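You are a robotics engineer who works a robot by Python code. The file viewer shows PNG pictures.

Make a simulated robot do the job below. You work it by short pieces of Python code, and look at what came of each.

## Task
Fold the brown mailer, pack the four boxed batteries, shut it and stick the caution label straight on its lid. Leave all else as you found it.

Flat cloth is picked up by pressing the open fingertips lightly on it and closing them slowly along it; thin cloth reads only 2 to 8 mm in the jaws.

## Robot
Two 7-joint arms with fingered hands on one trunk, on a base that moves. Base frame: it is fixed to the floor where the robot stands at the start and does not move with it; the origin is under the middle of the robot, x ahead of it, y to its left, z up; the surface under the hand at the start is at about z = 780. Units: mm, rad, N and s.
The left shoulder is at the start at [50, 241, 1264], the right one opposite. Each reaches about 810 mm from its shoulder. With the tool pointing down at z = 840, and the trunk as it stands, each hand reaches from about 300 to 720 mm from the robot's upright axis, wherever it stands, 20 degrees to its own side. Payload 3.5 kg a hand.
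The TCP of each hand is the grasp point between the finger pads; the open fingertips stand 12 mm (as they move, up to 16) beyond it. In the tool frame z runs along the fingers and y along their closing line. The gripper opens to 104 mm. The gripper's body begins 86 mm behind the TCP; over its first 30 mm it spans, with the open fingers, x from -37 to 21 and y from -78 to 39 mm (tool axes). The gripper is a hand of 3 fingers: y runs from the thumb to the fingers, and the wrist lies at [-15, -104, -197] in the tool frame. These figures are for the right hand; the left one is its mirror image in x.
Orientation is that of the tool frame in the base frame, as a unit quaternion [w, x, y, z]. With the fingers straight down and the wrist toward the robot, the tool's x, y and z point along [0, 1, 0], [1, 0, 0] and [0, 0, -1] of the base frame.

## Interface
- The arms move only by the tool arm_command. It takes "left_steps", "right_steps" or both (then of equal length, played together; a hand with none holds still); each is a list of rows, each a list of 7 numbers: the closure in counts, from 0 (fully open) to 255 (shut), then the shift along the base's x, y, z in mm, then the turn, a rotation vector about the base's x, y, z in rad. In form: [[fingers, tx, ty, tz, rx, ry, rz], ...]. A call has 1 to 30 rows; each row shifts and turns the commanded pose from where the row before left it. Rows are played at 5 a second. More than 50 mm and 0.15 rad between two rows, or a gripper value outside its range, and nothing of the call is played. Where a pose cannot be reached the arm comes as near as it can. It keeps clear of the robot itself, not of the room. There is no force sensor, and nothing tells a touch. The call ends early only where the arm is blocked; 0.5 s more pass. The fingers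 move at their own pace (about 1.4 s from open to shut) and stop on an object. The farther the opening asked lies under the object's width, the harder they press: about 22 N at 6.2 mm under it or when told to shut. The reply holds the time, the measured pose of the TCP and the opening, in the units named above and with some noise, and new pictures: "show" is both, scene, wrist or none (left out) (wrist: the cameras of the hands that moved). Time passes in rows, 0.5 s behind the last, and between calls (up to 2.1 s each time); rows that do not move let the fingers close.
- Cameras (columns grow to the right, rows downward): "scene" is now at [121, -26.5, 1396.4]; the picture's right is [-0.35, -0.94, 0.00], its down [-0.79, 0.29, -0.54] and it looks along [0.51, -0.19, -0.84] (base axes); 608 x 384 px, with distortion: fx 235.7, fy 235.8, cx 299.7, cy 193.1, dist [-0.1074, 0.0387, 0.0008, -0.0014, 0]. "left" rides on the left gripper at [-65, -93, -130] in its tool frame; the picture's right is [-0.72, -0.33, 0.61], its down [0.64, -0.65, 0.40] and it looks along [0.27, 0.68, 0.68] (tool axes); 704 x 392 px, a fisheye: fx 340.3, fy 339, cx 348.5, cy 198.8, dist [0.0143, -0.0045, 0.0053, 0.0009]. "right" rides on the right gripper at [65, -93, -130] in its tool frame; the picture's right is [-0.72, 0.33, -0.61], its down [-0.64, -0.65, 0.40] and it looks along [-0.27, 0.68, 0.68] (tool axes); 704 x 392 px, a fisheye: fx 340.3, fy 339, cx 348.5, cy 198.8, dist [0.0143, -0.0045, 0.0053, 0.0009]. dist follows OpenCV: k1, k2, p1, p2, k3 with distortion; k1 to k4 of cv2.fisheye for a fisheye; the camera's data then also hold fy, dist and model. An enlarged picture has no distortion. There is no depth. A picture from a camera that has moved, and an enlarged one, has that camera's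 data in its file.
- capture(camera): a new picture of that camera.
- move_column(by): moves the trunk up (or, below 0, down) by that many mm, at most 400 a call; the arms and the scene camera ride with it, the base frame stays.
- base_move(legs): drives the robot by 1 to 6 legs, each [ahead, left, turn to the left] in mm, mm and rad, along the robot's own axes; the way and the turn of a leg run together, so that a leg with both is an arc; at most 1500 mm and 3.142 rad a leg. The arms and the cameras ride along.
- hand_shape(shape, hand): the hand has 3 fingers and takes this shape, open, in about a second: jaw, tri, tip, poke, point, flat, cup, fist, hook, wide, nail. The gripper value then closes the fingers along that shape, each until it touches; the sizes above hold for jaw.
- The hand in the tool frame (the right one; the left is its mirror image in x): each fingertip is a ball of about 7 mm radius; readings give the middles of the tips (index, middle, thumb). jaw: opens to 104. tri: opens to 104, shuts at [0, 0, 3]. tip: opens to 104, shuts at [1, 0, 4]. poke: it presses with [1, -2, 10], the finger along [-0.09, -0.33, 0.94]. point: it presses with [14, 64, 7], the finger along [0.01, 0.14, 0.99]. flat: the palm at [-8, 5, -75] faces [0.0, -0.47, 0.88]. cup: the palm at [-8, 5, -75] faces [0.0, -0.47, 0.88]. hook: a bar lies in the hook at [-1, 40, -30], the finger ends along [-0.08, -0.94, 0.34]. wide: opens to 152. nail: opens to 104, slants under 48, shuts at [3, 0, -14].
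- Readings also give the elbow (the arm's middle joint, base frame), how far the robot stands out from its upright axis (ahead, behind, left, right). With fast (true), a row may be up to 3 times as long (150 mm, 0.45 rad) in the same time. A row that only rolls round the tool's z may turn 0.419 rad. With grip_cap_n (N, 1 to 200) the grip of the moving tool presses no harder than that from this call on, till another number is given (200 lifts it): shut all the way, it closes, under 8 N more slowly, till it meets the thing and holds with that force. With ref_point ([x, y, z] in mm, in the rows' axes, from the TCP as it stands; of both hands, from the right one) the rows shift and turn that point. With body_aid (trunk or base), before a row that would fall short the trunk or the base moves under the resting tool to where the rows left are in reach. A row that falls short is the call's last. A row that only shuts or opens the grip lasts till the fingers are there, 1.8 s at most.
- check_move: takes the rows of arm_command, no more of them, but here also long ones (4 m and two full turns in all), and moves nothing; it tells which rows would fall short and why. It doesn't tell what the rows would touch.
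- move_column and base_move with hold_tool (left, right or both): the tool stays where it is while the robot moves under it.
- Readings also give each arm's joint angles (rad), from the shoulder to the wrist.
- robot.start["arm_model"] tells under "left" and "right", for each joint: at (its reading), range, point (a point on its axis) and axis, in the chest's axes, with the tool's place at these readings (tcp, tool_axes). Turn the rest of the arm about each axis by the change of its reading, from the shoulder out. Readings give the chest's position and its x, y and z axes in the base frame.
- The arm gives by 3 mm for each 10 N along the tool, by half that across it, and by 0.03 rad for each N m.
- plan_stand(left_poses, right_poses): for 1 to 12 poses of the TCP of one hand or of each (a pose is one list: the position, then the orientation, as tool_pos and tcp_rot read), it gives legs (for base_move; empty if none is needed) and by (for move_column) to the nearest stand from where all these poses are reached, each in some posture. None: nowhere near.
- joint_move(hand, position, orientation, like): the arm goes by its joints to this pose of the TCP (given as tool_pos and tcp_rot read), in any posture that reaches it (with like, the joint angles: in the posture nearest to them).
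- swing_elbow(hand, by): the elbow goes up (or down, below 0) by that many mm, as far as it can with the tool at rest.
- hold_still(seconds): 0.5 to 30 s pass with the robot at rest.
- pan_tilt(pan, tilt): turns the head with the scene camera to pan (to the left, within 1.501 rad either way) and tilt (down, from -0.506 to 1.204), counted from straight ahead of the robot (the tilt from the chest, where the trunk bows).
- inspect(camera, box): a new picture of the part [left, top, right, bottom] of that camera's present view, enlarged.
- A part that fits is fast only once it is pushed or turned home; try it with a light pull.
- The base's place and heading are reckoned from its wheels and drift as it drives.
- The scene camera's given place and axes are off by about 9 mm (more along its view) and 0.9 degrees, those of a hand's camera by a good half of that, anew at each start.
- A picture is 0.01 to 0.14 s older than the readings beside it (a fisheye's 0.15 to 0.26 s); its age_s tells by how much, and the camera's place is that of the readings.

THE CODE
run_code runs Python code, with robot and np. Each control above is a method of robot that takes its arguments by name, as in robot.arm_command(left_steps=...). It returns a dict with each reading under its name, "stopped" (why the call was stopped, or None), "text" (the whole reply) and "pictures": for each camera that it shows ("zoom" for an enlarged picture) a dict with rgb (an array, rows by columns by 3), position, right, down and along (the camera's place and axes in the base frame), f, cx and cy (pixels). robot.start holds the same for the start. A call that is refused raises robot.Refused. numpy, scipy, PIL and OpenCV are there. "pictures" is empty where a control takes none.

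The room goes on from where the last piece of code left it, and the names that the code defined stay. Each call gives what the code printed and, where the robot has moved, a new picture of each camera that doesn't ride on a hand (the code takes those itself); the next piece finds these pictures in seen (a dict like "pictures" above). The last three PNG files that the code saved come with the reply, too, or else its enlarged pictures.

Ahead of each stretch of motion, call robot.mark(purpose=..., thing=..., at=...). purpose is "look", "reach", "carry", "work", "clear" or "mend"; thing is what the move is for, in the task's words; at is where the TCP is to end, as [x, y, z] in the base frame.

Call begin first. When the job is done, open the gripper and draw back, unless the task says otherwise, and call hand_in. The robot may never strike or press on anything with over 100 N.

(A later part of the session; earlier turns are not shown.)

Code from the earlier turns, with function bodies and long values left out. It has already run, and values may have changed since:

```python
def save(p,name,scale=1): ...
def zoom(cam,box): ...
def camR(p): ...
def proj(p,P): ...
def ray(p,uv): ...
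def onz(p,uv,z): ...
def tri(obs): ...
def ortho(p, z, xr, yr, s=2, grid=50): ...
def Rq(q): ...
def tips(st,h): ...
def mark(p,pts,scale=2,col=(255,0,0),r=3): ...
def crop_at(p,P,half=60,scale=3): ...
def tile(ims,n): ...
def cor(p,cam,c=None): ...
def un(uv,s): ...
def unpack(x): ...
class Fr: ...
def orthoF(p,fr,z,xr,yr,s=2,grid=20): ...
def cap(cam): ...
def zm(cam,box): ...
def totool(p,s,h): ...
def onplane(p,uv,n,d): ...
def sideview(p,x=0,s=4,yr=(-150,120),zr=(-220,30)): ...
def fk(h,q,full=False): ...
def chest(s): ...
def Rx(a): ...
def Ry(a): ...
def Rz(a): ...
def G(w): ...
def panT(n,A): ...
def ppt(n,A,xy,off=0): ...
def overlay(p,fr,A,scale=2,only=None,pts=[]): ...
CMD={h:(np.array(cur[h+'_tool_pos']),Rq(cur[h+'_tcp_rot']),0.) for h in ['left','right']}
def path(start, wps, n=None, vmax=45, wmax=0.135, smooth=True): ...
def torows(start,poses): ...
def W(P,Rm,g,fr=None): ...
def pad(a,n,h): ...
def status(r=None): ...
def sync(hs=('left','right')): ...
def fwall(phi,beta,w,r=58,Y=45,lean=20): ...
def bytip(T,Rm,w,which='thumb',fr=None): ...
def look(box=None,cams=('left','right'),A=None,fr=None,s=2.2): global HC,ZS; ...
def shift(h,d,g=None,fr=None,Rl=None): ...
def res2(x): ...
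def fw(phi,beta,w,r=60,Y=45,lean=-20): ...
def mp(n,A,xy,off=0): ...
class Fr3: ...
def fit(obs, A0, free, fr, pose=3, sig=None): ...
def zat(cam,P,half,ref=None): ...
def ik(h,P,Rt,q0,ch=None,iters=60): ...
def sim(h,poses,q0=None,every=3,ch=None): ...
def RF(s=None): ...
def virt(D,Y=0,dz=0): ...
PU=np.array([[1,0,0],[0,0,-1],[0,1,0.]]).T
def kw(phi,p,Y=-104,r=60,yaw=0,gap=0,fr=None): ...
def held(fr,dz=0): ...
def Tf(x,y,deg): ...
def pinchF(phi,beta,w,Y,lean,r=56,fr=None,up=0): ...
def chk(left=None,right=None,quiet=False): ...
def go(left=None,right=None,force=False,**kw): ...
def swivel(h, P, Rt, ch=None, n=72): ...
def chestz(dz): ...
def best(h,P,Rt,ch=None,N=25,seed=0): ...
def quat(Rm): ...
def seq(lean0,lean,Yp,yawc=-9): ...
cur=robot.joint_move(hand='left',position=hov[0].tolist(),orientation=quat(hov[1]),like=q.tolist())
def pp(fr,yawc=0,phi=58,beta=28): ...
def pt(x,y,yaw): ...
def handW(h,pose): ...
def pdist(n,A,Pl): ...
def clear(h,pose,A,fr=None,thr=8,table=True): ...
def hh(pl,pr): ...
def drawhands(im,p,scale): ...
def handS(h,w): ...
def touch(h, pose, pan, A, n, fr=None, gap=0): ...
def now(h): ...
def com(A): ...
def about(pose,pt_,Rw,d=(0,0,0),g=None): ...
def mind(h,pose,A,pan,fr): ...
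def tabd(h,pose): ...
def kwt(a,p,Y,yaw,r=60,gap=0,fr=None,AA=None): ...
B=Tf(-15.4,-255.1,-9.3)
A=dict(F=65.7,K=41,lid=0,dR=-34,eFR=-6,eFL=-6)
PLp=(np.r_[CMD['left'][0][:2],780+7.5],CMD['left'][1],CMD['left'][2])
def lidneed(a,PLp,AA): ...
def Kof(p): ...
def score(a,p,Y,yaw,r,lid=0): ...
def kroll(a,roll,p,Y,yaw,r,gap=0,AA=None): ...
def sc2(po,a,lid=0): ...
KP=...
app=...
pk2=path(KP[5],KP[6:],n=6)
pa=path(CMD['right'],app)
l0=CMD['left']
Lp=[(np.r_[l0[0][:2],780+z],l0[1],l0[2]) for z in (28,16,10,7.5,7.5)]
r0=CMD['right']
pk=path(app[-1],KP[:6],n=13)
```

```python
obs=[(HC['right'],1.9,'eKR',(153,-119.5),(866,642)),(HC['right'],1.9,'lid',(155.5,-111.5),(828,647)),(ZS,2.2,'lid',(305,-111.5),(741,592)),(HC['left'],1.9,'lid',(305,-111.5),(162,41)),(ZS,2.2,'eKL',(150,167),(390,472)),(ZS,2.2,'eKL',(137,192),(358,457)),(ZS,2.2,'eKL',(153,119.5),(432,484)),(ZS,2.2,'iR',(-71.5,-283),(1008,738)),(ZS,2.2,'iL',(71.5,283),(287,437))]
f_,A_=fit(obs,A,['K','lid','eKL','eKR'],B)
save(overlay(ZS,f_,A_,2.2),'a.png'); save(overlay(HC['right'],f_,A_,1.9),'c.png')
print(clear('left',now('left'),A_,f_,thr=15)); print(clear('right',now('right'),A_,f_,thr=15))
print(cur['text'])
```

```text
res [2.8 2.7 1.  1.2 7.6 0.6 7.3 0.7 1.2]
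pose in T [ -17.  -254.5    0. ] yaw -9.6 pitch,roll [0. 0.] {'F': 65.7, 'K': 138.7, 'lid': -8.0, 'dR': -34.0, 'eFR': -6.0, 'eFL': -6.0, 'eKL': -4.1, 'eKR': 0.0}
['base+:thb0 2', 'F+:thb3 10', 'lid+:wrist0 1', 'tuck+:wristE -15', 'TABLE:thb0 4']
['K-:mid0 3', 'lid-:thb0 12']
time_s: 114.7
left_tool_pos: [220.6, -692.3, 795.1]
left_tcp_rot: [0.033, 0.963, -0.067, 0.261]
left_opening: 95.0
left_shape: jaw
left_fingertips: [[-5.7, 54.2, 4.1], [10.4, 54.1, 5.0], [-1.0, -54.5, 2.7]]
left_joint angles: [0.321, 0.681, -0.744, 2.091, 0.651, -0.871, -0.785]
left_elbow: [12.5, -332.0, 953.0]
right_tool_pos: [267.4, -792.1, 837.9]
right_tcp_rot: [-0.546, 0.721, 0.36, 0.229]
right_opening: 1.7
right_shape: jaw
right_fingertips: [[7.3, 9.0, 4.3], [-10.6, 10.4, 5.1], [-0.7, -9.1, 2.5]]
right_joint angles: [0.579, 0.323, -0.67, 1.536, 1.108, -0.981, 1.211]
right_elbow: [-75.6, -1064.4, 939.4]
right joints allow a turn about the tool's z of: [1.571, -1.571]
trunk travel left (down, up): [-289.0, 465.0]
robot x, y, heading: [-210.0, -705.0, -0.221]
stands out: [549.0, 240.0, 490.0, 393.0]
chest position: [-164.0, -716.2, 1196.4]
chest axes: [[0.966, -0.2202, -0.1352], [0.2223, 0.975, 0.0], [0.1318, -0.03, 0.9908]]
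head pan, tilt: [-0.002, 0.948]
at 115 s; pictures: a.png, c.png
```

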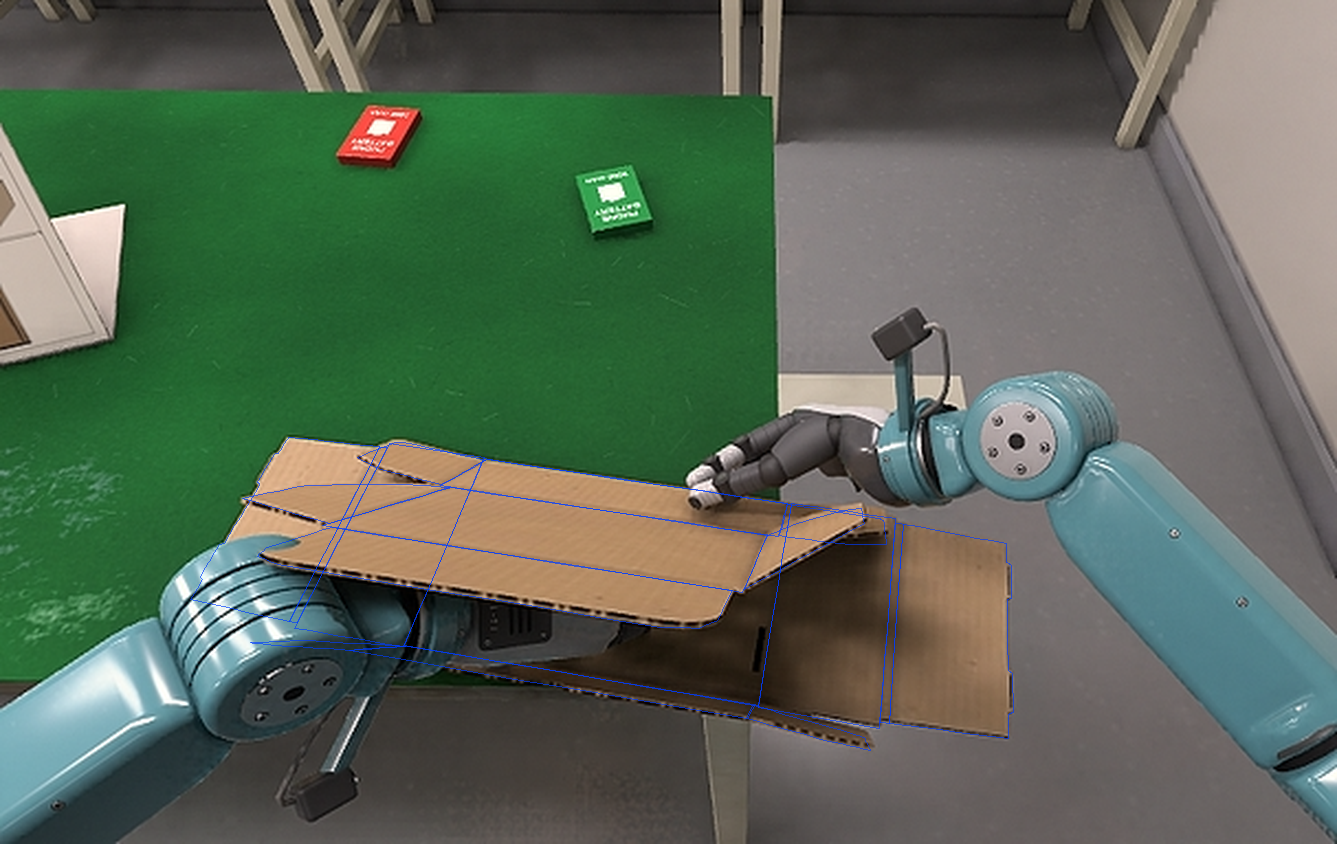

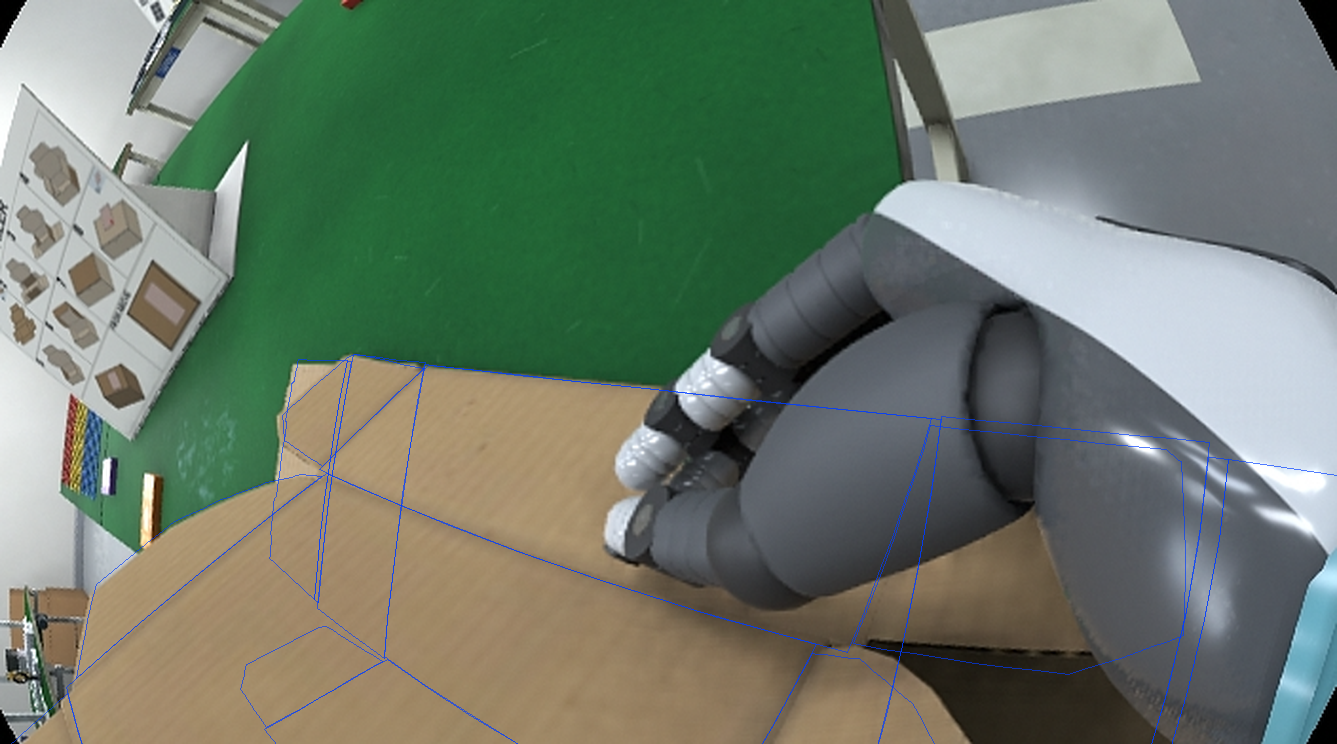

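```python
B=Tf(-16.3,-254.8,-9.5)
c=CMD['right']; Pn=now('right')[0]
go(right=[(c[0]+(Pn-c[0])*0.85,c[1],250)])
cur=robot.hold_still(seconds=10); status()
print(kroll(137,55,-10,-66,30,60)[0]-CMD['right'][0])
```

```text
left B [-35.8  10.   15.1] err [-0.2 -0.6  7.6] rot [-0.2 -0.5  0. ] open 94.8 q [ 0.32  0.68 -0.74  2.09  0.65 -0.87 -0.79]
   tips [[-25.6, -43.5, 10.2], [-11.7, -39.8, 17.6], [-48.3, 62.9, 10.7]]
right B [ 45.7 -65.3  58.9] err [ 1.3 -0.3  2. ] rot [ 0.3 -0.6  0.1] open 1.5 q [ 0.59  0.32 -0.67  1.53  1.11 -0.99  1.22]
   tips [[54.2, -56.5, 57.2], [45.4, -65.7, 42.9], [37.3, -64.9, 63.4]]
left B [-35.1   9.3  13.6] err [ 0.5 -1.2  6.1] rot [ 0.1 -0.4  0. ] open 92.8 q [ 0.32  0.68 -0.74  2.09  0.65 -0.87 -0.78]
   tips [[-24.9, -44.4, 7.7], [-11.0, -40.5, 15.8], [-47.3, 62.7, 10.2]]
right B [ 43.7 -64.2  59.5] err [-0.7  0.8  2.6] rot [ 0.4 -0.4  0.2] open 1.8 q [ 0.59  0.32 -0.67  1.54  1.11 -1.    1.22]
   tips [[52.3, -55.5, 57.8], [42.5, -64.0, 44.9], [35.4, -63.9, 64.0]]
[ 1.7011 -1.8125 -0.7863]
at 125 s; pictures: scene
```

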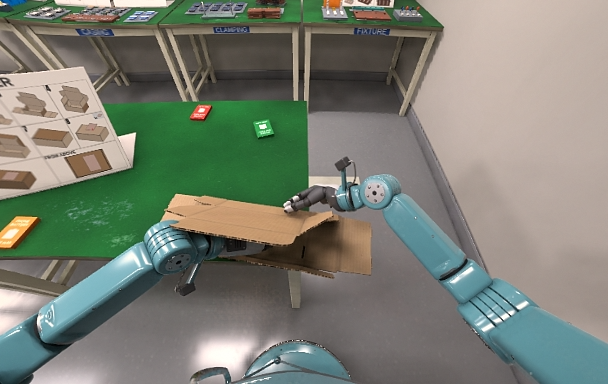

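```python
def wallpose(K,Y,m,w,r=42,yaw=0,tilt=10,which='thumb',fr=None):
    # right hand at the back wall; (Y,m) of the thumb tip centre, m = inward from the wall plane
    Rw=Ry(-K); Rm=Rw@Rx(yaw)@Rz(tilt)@PU
    T=np.array([77.5,0,1.2])+Rw@np.array([r,Y,m])
    return bytip(T,Rm,w,which,fr)
def angle_of(h,p,pan,AA,lo=-20,hi=170,fr=None,names=None):
    # smallest fold of the panel that is clear of the hand with the hand on its outer side
    fr=fr or B; C,Rr,N=handW(h,p); Pl=fr.l(C); last=None
    if names: k=[i for i,n in enumerate(N) if n[:3] in names]; Pl=Pl[k];Rr=Rr[k]
    for a in np.arange(hi,lo,-1.):
        d,dz=pdist(pan,dict(AA,**{pan:a}),Pl)
        if (d-Rr).min()<0: return a+1,N[np.argmin(d-Rr)] if not names else N[k[np.argmin(d-Rr)]]
    return None,None
print(B.R.T@wallpose(75,-160,-32,2)[1])
A.update(K=75,lid=0)
ts=[(-160,-42,2),(-160,-5,10),(-155,22,32),(-142,41,50),(-125,48,57),(-105,47,54),(-88,39,34),(-82,30,23)]
for t in ts:
    p=wallpose(75,*t); e,nm=angle_of('right',p,'eKR',A,names=['thb','pal'])
    print(t,B.l(p[0]).round(0),e,nm,clear('right',p,dict(A,eKR=e or 0),thr=8),round(swivel('right',p[0],p[1])),hh(now('left'),p))
```

```text
[[ 0.2549  0.9659 -0.0449]
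 [ 0.1736 -0.      0.9848]
 [ 0.9513 -0.2588 -0.1677]]
(-160, -42, 2) [ 138. -163.   29.] -13.0 thb1 ['eKR-:thb1 1'] 501 (169, 'mid0', 'thb0')
(-160, -5, 10) [ 106. -163.   38.] 16.0 thb1 ['eKR-:thb1 1'] 472 (145, 'mid0', 'thb0')
(-155, 22, 32) [  90. -158.   42.] 44.0 thb0 ['eKR-:thb0 1'] 458 (127, 'mid0', 'thb0')
(-142, 41, 50) [  81. -145.   44.] 71.0 thb0 ['eKR-:thb0 0'] 451 (107, 'mid1', 'thb0')
(-125, 48, 57) [  77. -128.   45.] 93.0 thb0 ['eKR-:thb0 0'] 450 (90, 'mid1', 'thb0')
(-105, 47, 54) [  77. -108.   45.] 117.0 thb0 ['eKR-:thb0 0'] 453 (75, 'mid1', 'thb0')
(-88, 39, 34) [ 75. -91.  46.] 139.0 thb0 ['K-:mid0 2', 'eKR-:thb0 0'] 455 (70, 'mid0', 'thb0')
(-82, 30, 23) [ 78. -85.  45.] 152.0 thb0 ['K-:mid0 -0', 'eKR-:thb0 0'] 459 (73, 'mid0', 'thb0')
at 125 s; pictures: none, as the robot has not moved
```

```python
def Kof(p,AA=None,lo=40):
    C,Rr,N=handW('right',p); Pl=B.l(C)
    for a in np.arange(150,lo,-1.):
        d,dz=pdist('K',dict(AA or A,K=a),Pl)
        if (d-Rr).min()<-0.3: return a+1
    return lo
ret=[kroll(122,48,-12,-68,30,56),kroll(103,48,-15,-82,28,54),kroll(85,52,-12,-102,22,50),kroll(72,58,-6,-118,15,46,gap=3),wallpose(75,-150,-46,2)]
pr=path(CMD['right'],ret,n=12)
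for p in pr:
    a=Kof(p,lo=62); e,nm=angle_of('right',p,'eKR',dict(A,K=a),names=['thb','pal','wri'],lo=0)
    print(B.l(p[0]).round(0),a,e,nm,clear('right',p,dict(A,K=a,eKR=e or 0),thr=6),round(swivel('right',p[0],p[1])))
sim('right',pr); chk(right=pr)
```

```text
[ 53. -65.  58.] 131.0 None None ['K-:mid0 -0'] 475
[ 65. -69.  58.] 120.0 None None ['K-:mid0 -0'] 494
[ 84. -85.  56.] 100.0 None None ['K-:thb0 0', 'lid-:thb1 3', 'dR-:thb1 1'] 511
[ 97. -96.  52.] 90.0 None None ['K-:thb1 1', 'lid-:thb1 5', 'eKR-:thb1 2', 'dR-:thb1 2'] 511
[ 105. -104.   48.] 84.0 None None ['K-:thb1 1', 'eKR-:thb1 0'] 508
[ 109. -110.   43.] 78.0 171.0 thb0 ['K-:thb0 -0', 'eKR+:thb0 -0'] 503
[ 112. -115.   39.] 72.0 171.0 thb0 ['K-:thb0 0', 'eKR+:thb0 -0'] 498
[ 117. -122.   36.] 62 171.0 thb0 ['K-:thb0 0', 'eKR+:thb0 -0'] 496
[ 123. -129.   33.] 62 14.0 thb2 ['eKR-:thb2 1'] 496
[ 128. -136.   31.] 62 9.0 thb2 ['eKR-:thb2 1'] 498
[ 135. -144.   29.] 62 4.0 thb2 ['eKR-:thb2 1'] 501
[ 142. -153.   28.] 62 None None ['eKR-:thb2 4'] 505
0 [ 0.64  0.3  -0.66  1.44  1.19 -1.05  1.19] err 0.000 reach 475
3 [ 0.67  0.29 -0.56  1.21  1.39 -1.04  0.95] err 0.000 reach 510
6 [ 0.53  0.31 -0.49  1.3   1.36 -0.82  0.88] err 0.000 reach 497
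9 [ 0.44  0.3  -0.42  1.29  1.43 -0.65  0.61] err 0.000 reach 498
11 [ 0.4   0.26 -0.33  1.25  1.57 -0.59  0.31] err 0.000 reach 505
12 rows: ['every row is in reach']
at 125 s; pictures: scene
```

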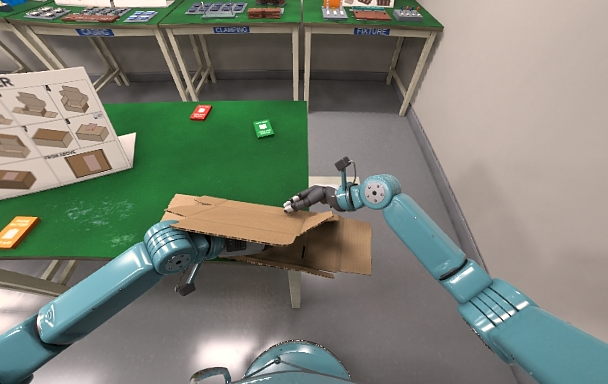

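```python
robot.mark(purpose='reach',thing='mailer: back right ear',at=pr[-1][0].round().tolist())
go(right=pr)
A.update(K=66,lid=0)
look([130,60,430,280],['left','right'],A,B)
```

```text
left B [-35.1   8.7  13.7] err [ 0.5 -1.8  6.2] rot [-0.  -0.4  0.2] open 91.5 q [ 0.32  0.68 -0.74  2.09  0.65 -0.87 -0.78]
   tips [[-24.6, -44.9, 8.0], [-10.9, -41.0, 16.0], [-47.5, 62.1, 10.1]]
right B [ 140.4 -152.4   27.1] err [-1.2  0.5 -0.9] rot [-0.  -0.2 -0.1] open 1.8 q [ 0.39  0.26 -0.31  1.26  1.55 -0.6   0.32]
   tips [[150.8, -147.0, 31.0], [145.4, -149.3, 13.6], [131.3, -150.1, 28.3]]
at 129 s; pictures: scene, a.png, b.png, c.png
```

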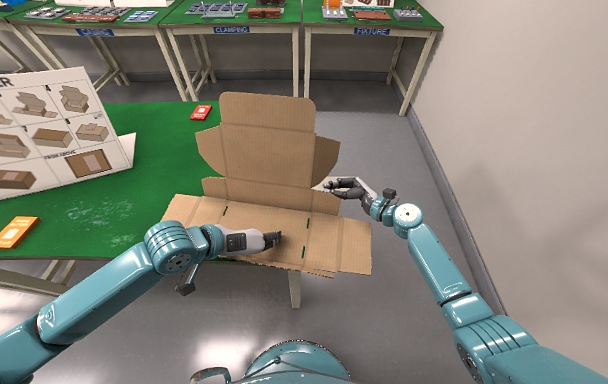

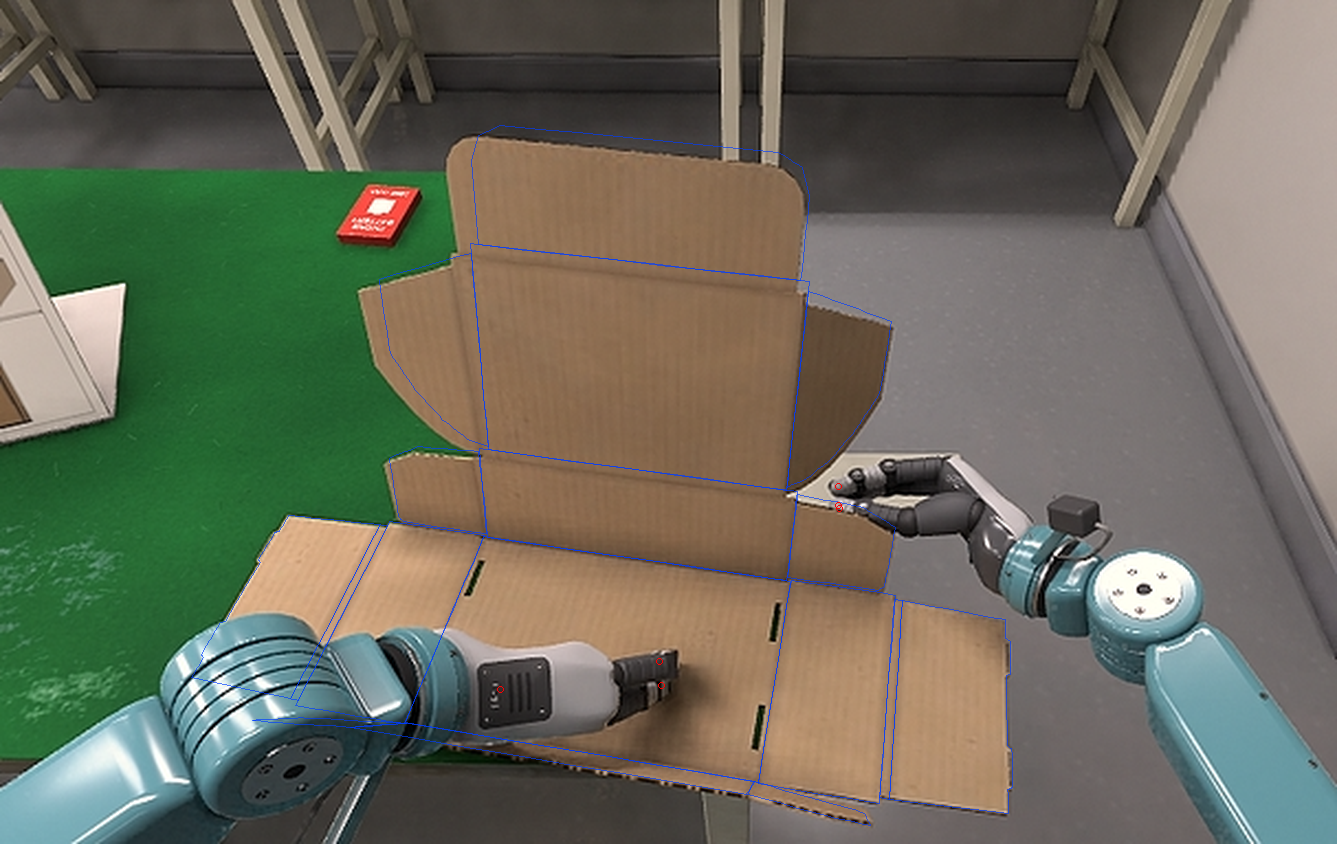

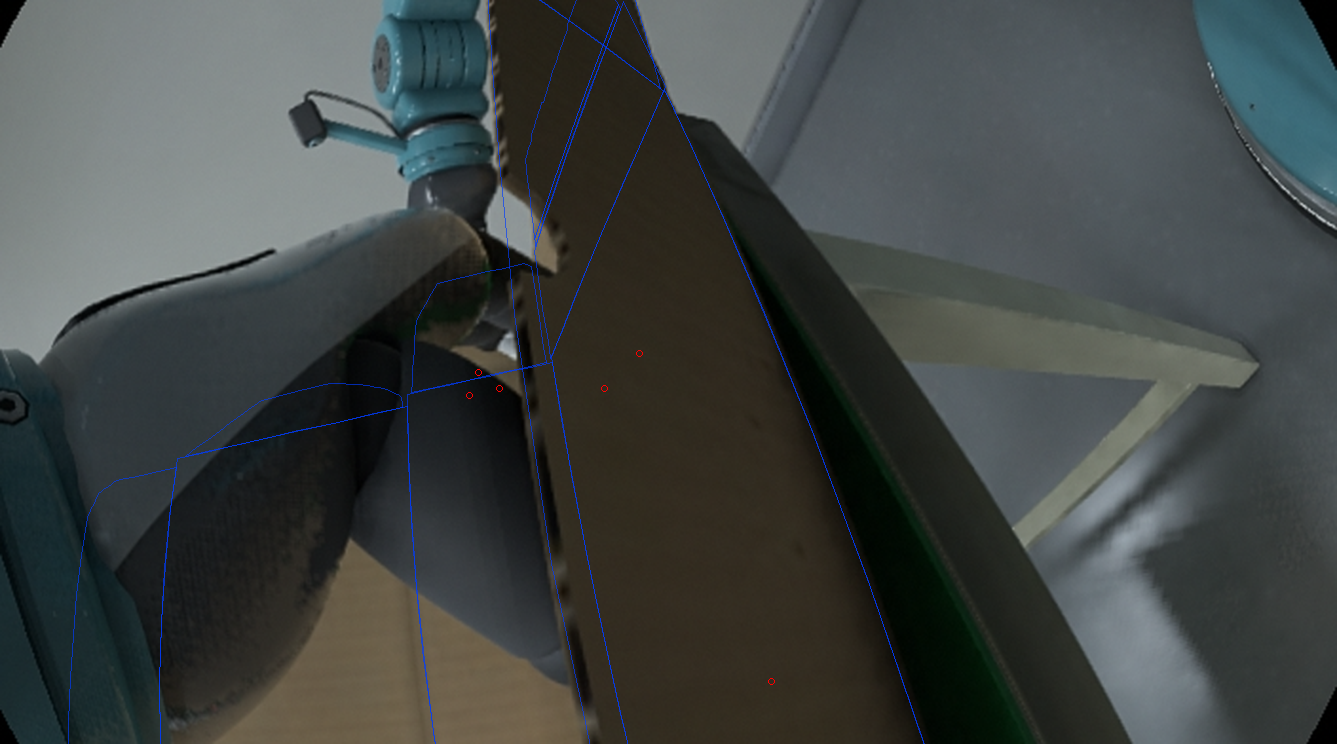

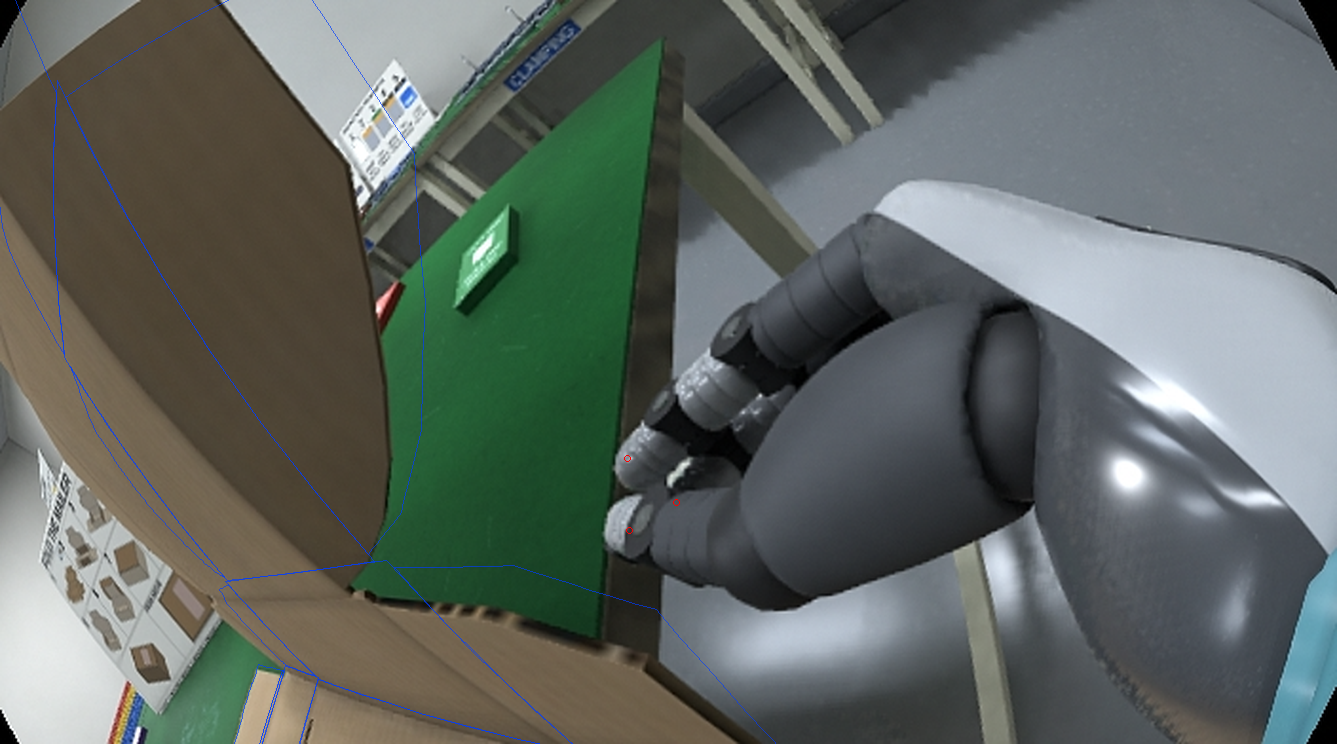

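```python
obs=[(ZS,2.2,'lid',(305,111.5),(452,256)),(ZS,2.2,'lid',(305,-111.5),(804,291)),(ZS,2.2,'dL',(274.5,179),(359,291)),(ZS,2.2,'dR',(274.5,-179),(890,327)),(ZS,2.2,'iR',(-71.5,-283),(1007,812)),(ZS,2.2,'iL',(71.5,283),(287,517)),(ZS,2.2,'eKL',(137,192),(385,464)),(ZS,2.2,'eKL',(150,167),(414,452)),
(HC['right'],1.9,'eKR',(137,-192),(646,657)),(HC['right'],1.9,'eKR',(150,-167),(492,610)),(HC['right'],1.9,'dR',(274.5,-179),(348,165)),(HC['right'],1.9,'dR',(222,-179),(385,385))]
f_,A_=fit(obs,A,['K','lid','eKL','eKR','dR','dL'],B)
save(overlay(ZS,f_,A_,2.2),'a.png'); save(overlay(HC['right'],f_,A_,1.9),'c.png')
```

```text
res [ 7.4  1.6  1.   5.9  0.9  0.4  2.3  3.6  3.6  3.2 41.6 37.3]
pose in T [ -17.  -254.1    0. ] yaw -9.2 pitch,roll [0. 0.] {'F': 65.7, 'K': 79.4, 'lid': -16.6, 'dR': -39.9, 'eFR': -6.0, 'eFL': -6.0, 'eKL': -7.9, 'eKR': -6.2, 'dL': 10.7}
at 129 s; pictures: a.png, c.png
```

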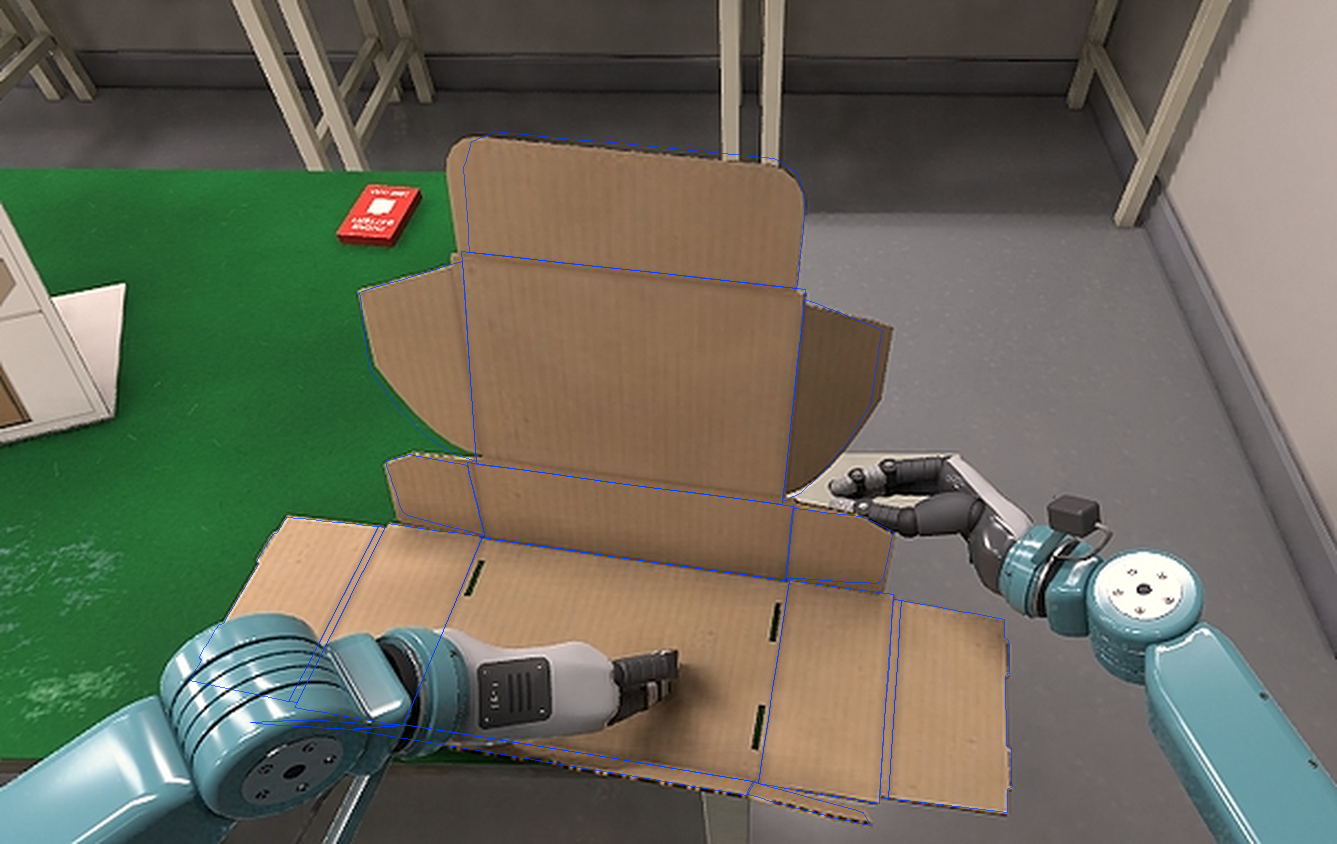

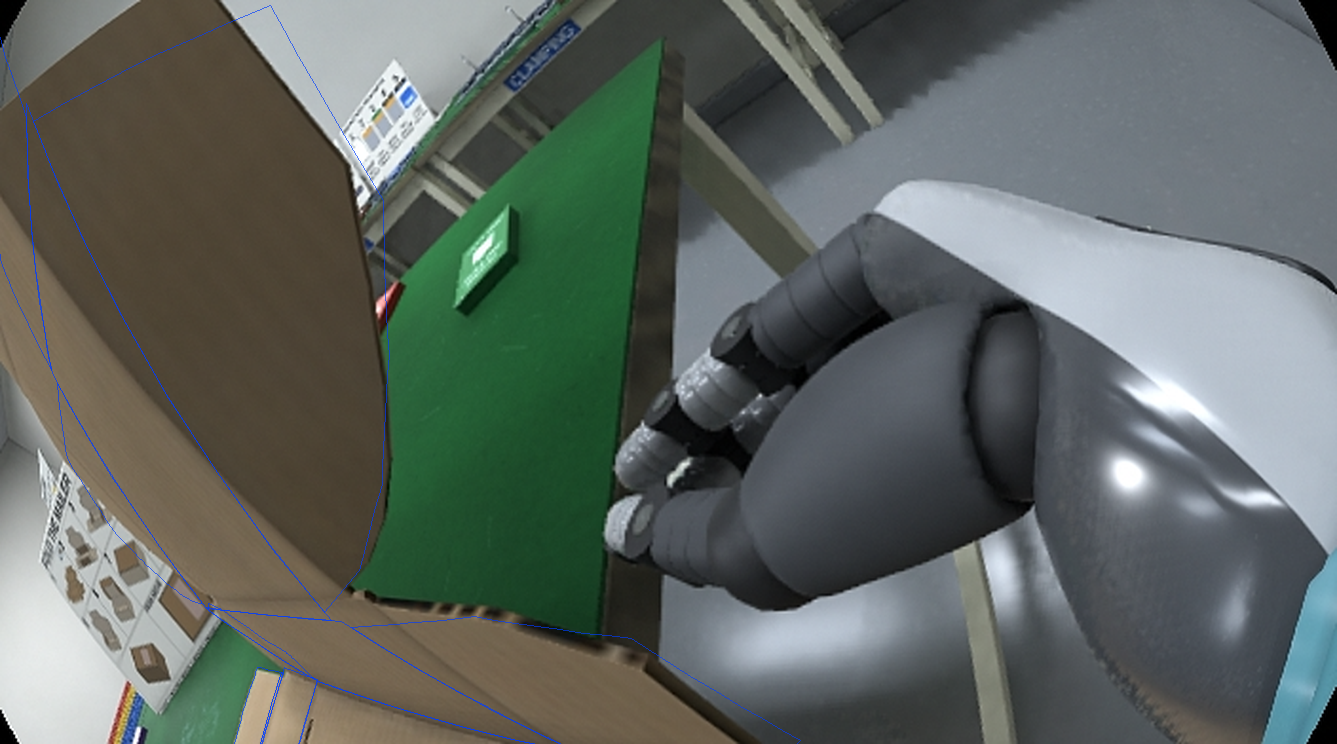

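```python
obs=obs[:10]+[(HC['right'],1.9,'dR',(222,-179),(348,165)),(HC['right'],1.9,'lid',(155.5,-111.5),(352,592))]
f_,A_=fit(obs,A,['K','lid','eKL','eKR','dR','dL'],B)
save(overlay(ZS,f_,A_,2.2),'a.png'); save(overlay(HC['right'],f_,A_,1.9),'c.png')
```

```text
res [0.7 1.8 0.4 0.4 1.4 0.4 1.3 1.1 2.2 1.6 0.9 0.7]
pose in T [ -16.9 -254.7    0. ] yaw -9.2 pitch,roll [0. 0.] {'F': 65.7, 'K': 72.7, 'lid': -0.9, 'dR': -34.6, 'eFR': -6.0, 'eFL': -6.0, 'eKL': -1.7, 'eKR': 1.5, 'dL': 1.9}
at 129 s; pictures: a.png, c.png
```

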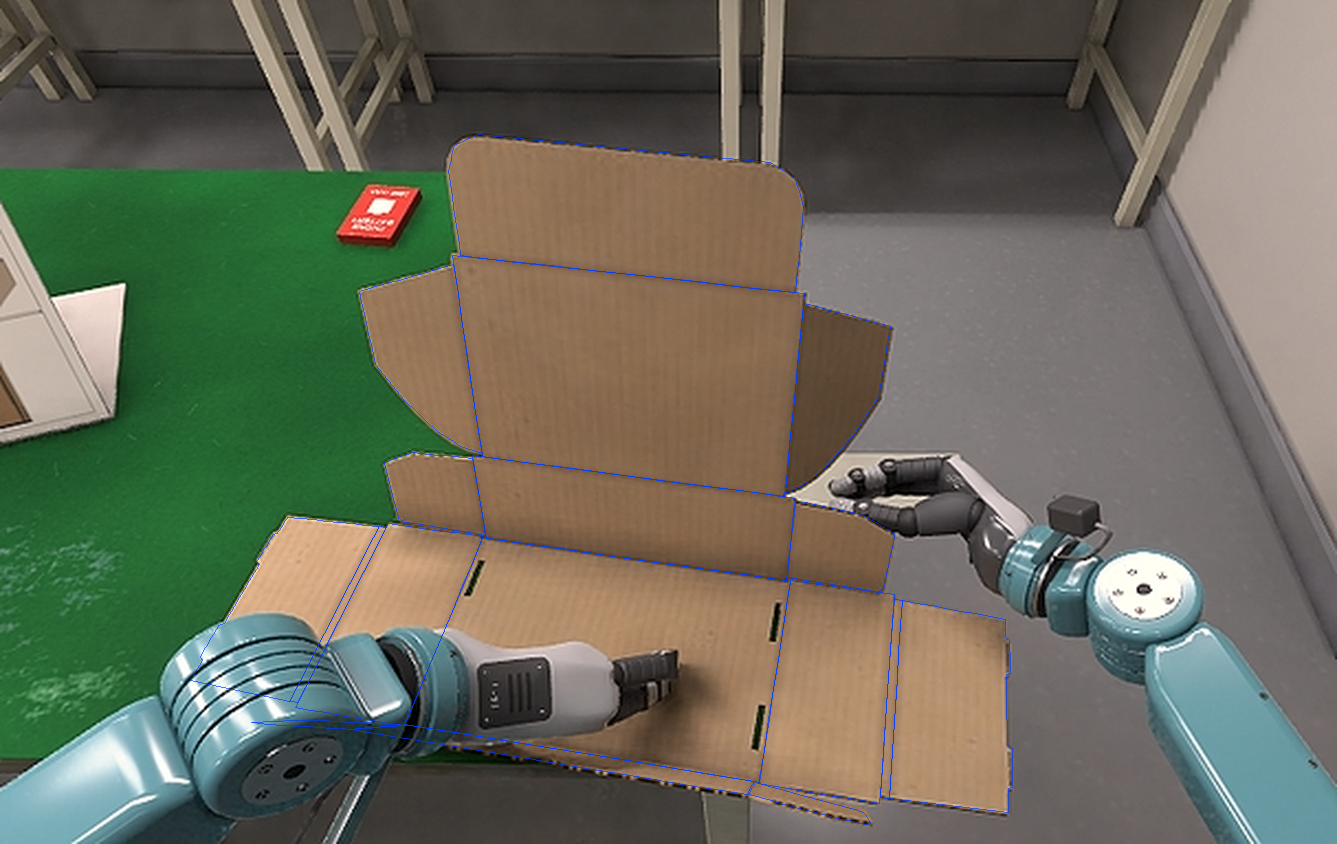

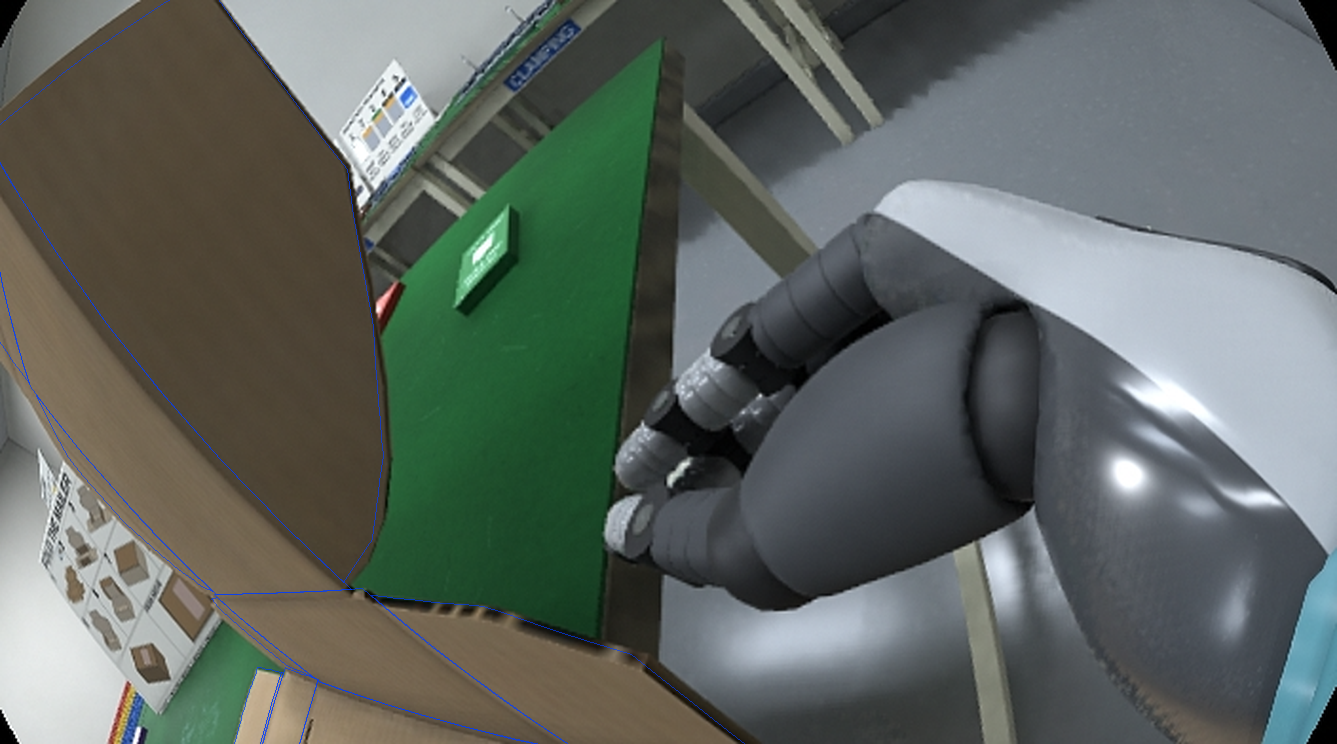

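```python
B=Tf(-16.8,-254.7,-9.25); A.update(K=78,lid=0,dR=-34.6)
ts=[(-160,-22,6),(-159,0,14),(-154,23,33),(-142,41,50),(-125,48,56),(-105,47,52),(-89,40,35),(-82,31,22)]
EP=[wallpose(78,*t) for t in ts]
pe=path(CMD['right'],EP,n=15)
for p in pe:
    e,nm=angle_of('right',p,'eKR',A,names=['thb','pal'])
    print(B.l(p[0]).round(0),round(p[2]),e,nm,clear('right',p,dict(A,eKR=e or 0),thr=6))
robot.mark(purpose='work',thing='mailer: fold the back right ear in',at=pe[-1][0].round().tolist())
go(right=pe+[pe[-1]],grip_cap_n=9)
A['eKR']=145
look([130,60,430,280],['right'],A,B)
```

```text
[ 127. -160.   33.] 244 -3.0 thb1 ['eKR-:thb1 0']
[ 112. -164.   38.] 233 9.0 thb1 ['eKR-:thb1 1']
[  99. -162.   40.] 217 22.0 thb1 ['eKR-:thb1 0']
[  94. -160.   41.] 201 30.0 thb1 ['eKR-:thb0 0']
[  90. -159.   42.] 184 40.0 thb0 ['eKR-:thb0 1']
[  87. -156.   43.] 168 49.0 thb0 ['eKR-:thb0 0']
[  83. -152.   44.] 152 59.0 thb0 ['eKR-:thb0 1']
[  79. -147.   44.] 136 69.0 thb0 ['eKR-:thb0 1']
[  76. -133.   45.] 122 87.0 thb0 ['eKR-:thb0 0']
[  74. -115.   45.] 124 108.0 thb0 ['eKR-:thb0 0']
[  73. -104.   46.] 136 122.0 thb0 ['eKR-:thb0 0']
[ 72. -97.  46.] 152 130.0 thb0 ['K-:mid0 6', 'eKR-:thb0 0']
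[ 72. -92.  46.] 168 137.0 thb0 ['K-:idx0 2', 'eKR-:thb0 0']
[ 73. -88.  46.] 185 144.0 thb0 ['K-:idx0 -0', 'eKR-:thb0 0']
[ 75. -85.  45.] 201 151.0 thb0 ['K-:idx0 -2', 'eKR-:thb0 0']
left B [-34.5   8.9  14.1] err [ 0.5 -1.8  6.6] rot [-0.1 -0.5  0.2] open 91.8 q [ 0.32  0.68 -0.74  2.09  0.65 -0.87 -0.78]
   tips [[-24.6, -42.5, 8.0], [-10.6, -40.9, 16.5], [-46.7, 62.3, 10.4]]
right B [ 72.2 -85.3  44.9] err [-2.4 -0.3 -0.4] rot [ 0.1 -0.1  0. ] open 31.5 q [ 0.25  0.21 -0.45  1.53  1.21 -0.43  0.61]
   tips [[91.2, -79.9, 45.8], [89.3, -84.9, 29.4], [50.3, -82.7, 49.8]]
at 133 s; pictures: scene, a.png, b.png
```

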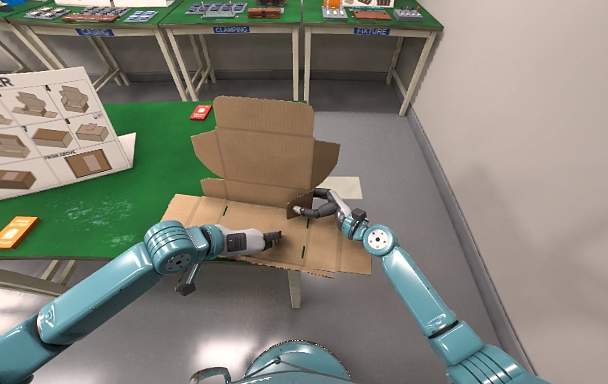

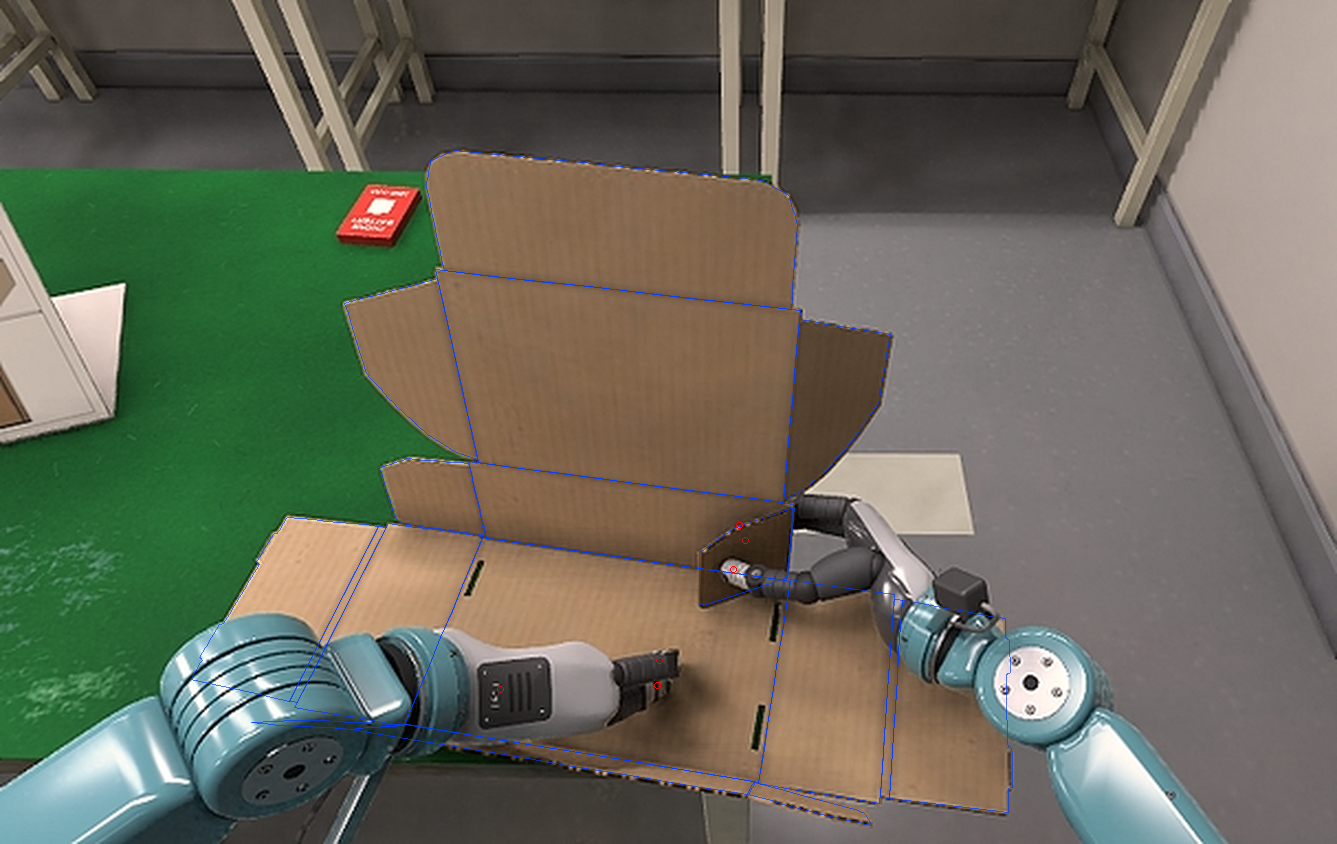

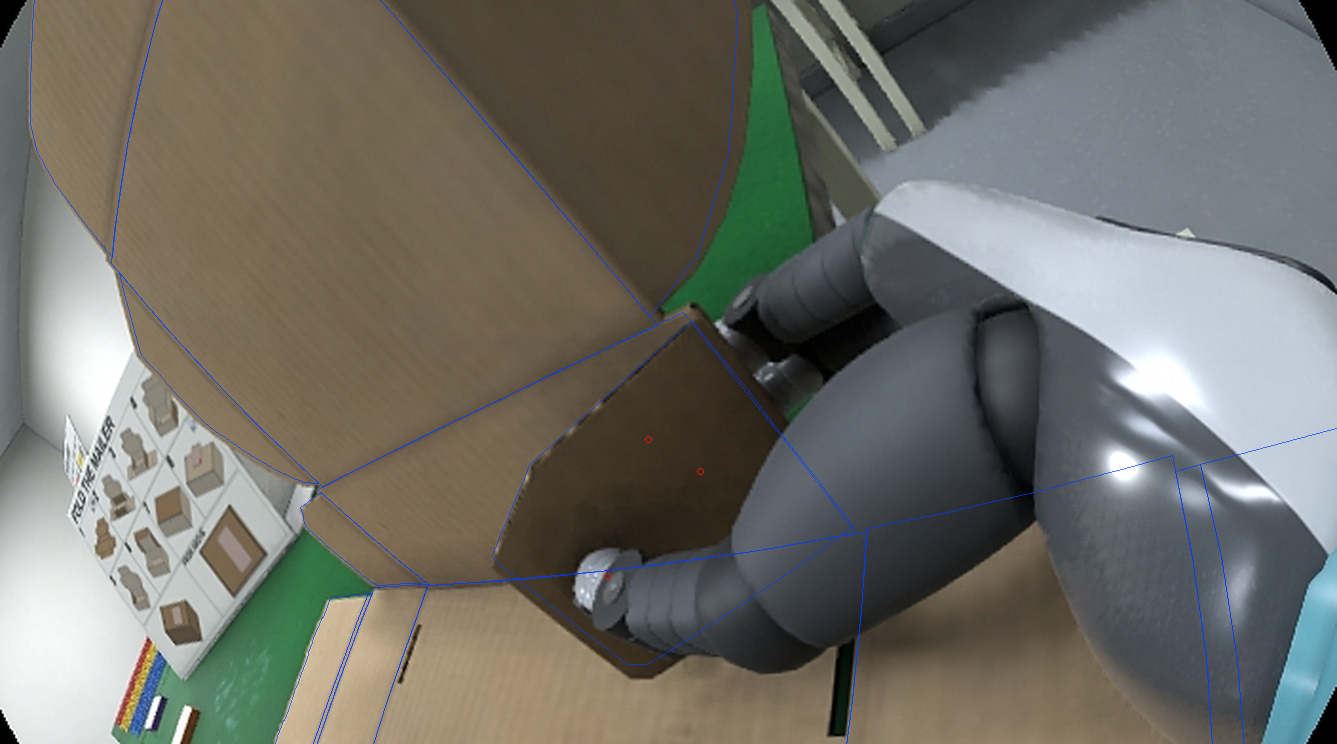

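```python
def frontpose(F,Y,m,w,r=42,yaw=0,tilt=10,which='fingers',fr=None):
    Rw=Ry(-(180-F)); Rm=Rw@Rx(yaw)@Rz(tilt)@PU
    T=np.array([-77.5,0,1.2])+Rw@np.array([r,Y,-m])
    return bytip(T,Rm,w,which,fr)
A.update(K=72,eKR=78,F=66)
rel=[wallpose(78,-98,47,54),wallpose(78,-128,52,60),wallpose(80,-158,56,54),W((25,-200,48),Ry(-88)@Rz(10)@PU,G(30)),W((-70,-216,48),Ry(-96)@Rz(10)@PU,G(10)),W((-130,-208,42),Ry(-101)@Rz(10)@PU,G(4)),frontpose(78,-168,-52,4)]
p1=path(CMD['right'],rel)
for p in p1: print(B.l(p[0]).round(0),round(p[2]),clear('right',p,A,thr=8),round(swivel('right',p[0],p[1])))
fs=[(-163,-20,8),(-157,14,26),(-143,38,46),(-125,47,56),(-105,46,52),(-90,39,35),(-84,31,23)]
FP=[frontpose(78,*t) for t in fs]
p2=path(rel[-1],FP,n=15)
AF=dict(A,F=78)
for p in p2:
    e,nm=angle_of('right',p,'eFR',AF,names=['idx','mid'])
    print(B.l(p[0]).round(0),round(p[2]),e,nm,clear('right',p,dict(AF,eFR=e or 0),thr=6),round(swivel('right',p[0],p[1])),hh(now('left'),p)[0],round(mind('left',now('left'),dict(AF,eFR=e or 0),'eFR',B)),round(mind('left',now('left'),AF,'F',B)))
sim('right',p1+p2); chk(right=p1+p2)
```

```text
[ 75. -90.  45.] 157 ['K-:idx0 2', 'eKR+:thb1 -10'] 458
[  74. -108.   45.] 118 ['eKR-:thb1 -8'] 454
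[  67. -155.   46.] 120 [] 443
[  42. -189.   48.] 160 [] 430
[   4. -207.   48.] 193 [] 413
[ -40. -214.   48.] 215 [] 396
[ -86. -217.   48.] 234 [] 385
[-129. -209.   42.] 244 [] 383
[-146. -171.   30.] 245 ['eFR-:idx2 4'] 394
[-129. -169.   34.] 240 -3.0 mid1 ['eFR-:mid1 0'] 394 126 76 -5
[-116. -166.   37.] 234 9.0 mid1 ['eFR-:mid1 0'] 394 118 76 -5
[-105. -164.   39.] 218 19.0 mid1 ['eFR-:mid1 1'] 395 111 76 -5
[ -97. -162.   41.] 202 26.0 mid1 ['eFR-:mid1 0'] 396 106 76 -5
[ -90. -160.   42.] 186 37.0 idx0 ['eFR-:idx0 0'] 397 101 76 -5
[ -85. -156.   43.] 170 50.0 idx0 ['eFR-:idx0 1'] 398 97 76 -5
[ -82. -151.   44.] 154 61.0 idx0 ['eFR-:idx0 0'] 399 92 76 -5
[ -78. -145.   45.] 138 73.0 idx0 ['eFR-:idx0 1'] 401 85 76 -5
[ -75. -132.   45.] 122 89.0 idx0 ['eFR-:idx0 0'] 403 72 67 -5
[ -74. -116.   46.] 124 109.0 idx0 ['eFR-:idx0 0'] 406 56 45 -5
[ -73. -105.   46.] 135 123.0 idx0 ['eFR-:idx0 1'] 408 45 28 -5
[-72. -98.  46.] 151 130.0 idx0 ['F-:thb0 6', 'eFR-:idx0 0'] 410 40 20 -5
[-72. -94.  46.] 167 137.0 idx0 ['F-:thb0 2', 'eFR-:idx0 1'] 411 35 13 -5
[-73. -90.  46.] 183 143.0 idx0 ['F-:thb0 0', 'eFR-:idx0 0'] 412 32 9 -5
[-74. -87.  45.] 199 150.0 idx0 ['F-:thb0 -2', 'eFR-:idx0 1'] 412 29 6 -5
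0 [ 0.25  0.22 -0.44  1.54  1.22 -0.44  0.61] err 0.000 reach 457
3 [ 0.03  0.41 -0.3   1.69  1.72 -0.45  0.11] err 0.000 reach 429
6 [-0.43  0.24 -0.05  1.9   2.   -0.64 -0.55] err 0.000 reach 385
9 [-0.5   0.07 -0.09  1.86  2.   -0.71 -0.82] err 0.000 reach 394
12 [-0.41  0.09 -0.12  1.85  1.95 -0.65 -0.72] err 0.001 reach 396
15 [-0.36  0.1  -0.15  1.83  1.92 -0.61 -0.68] err 0.000 reach 399
18 [-0.3   0.05 -0.22  1.8   1.85 -0.55 -0.66] err 0.000 reach 406
21 [-0.28  0.02 -0.26  1.78  1.82 -0.51 -0.66] err 0.000 reach 411
23 [-0.28  0.   -0.27  1.77  1.81 -0.51 -0.67] err 0.000 reach 412
24 rows: ['every row is in reach']
at 134 s; pictures: scene
```

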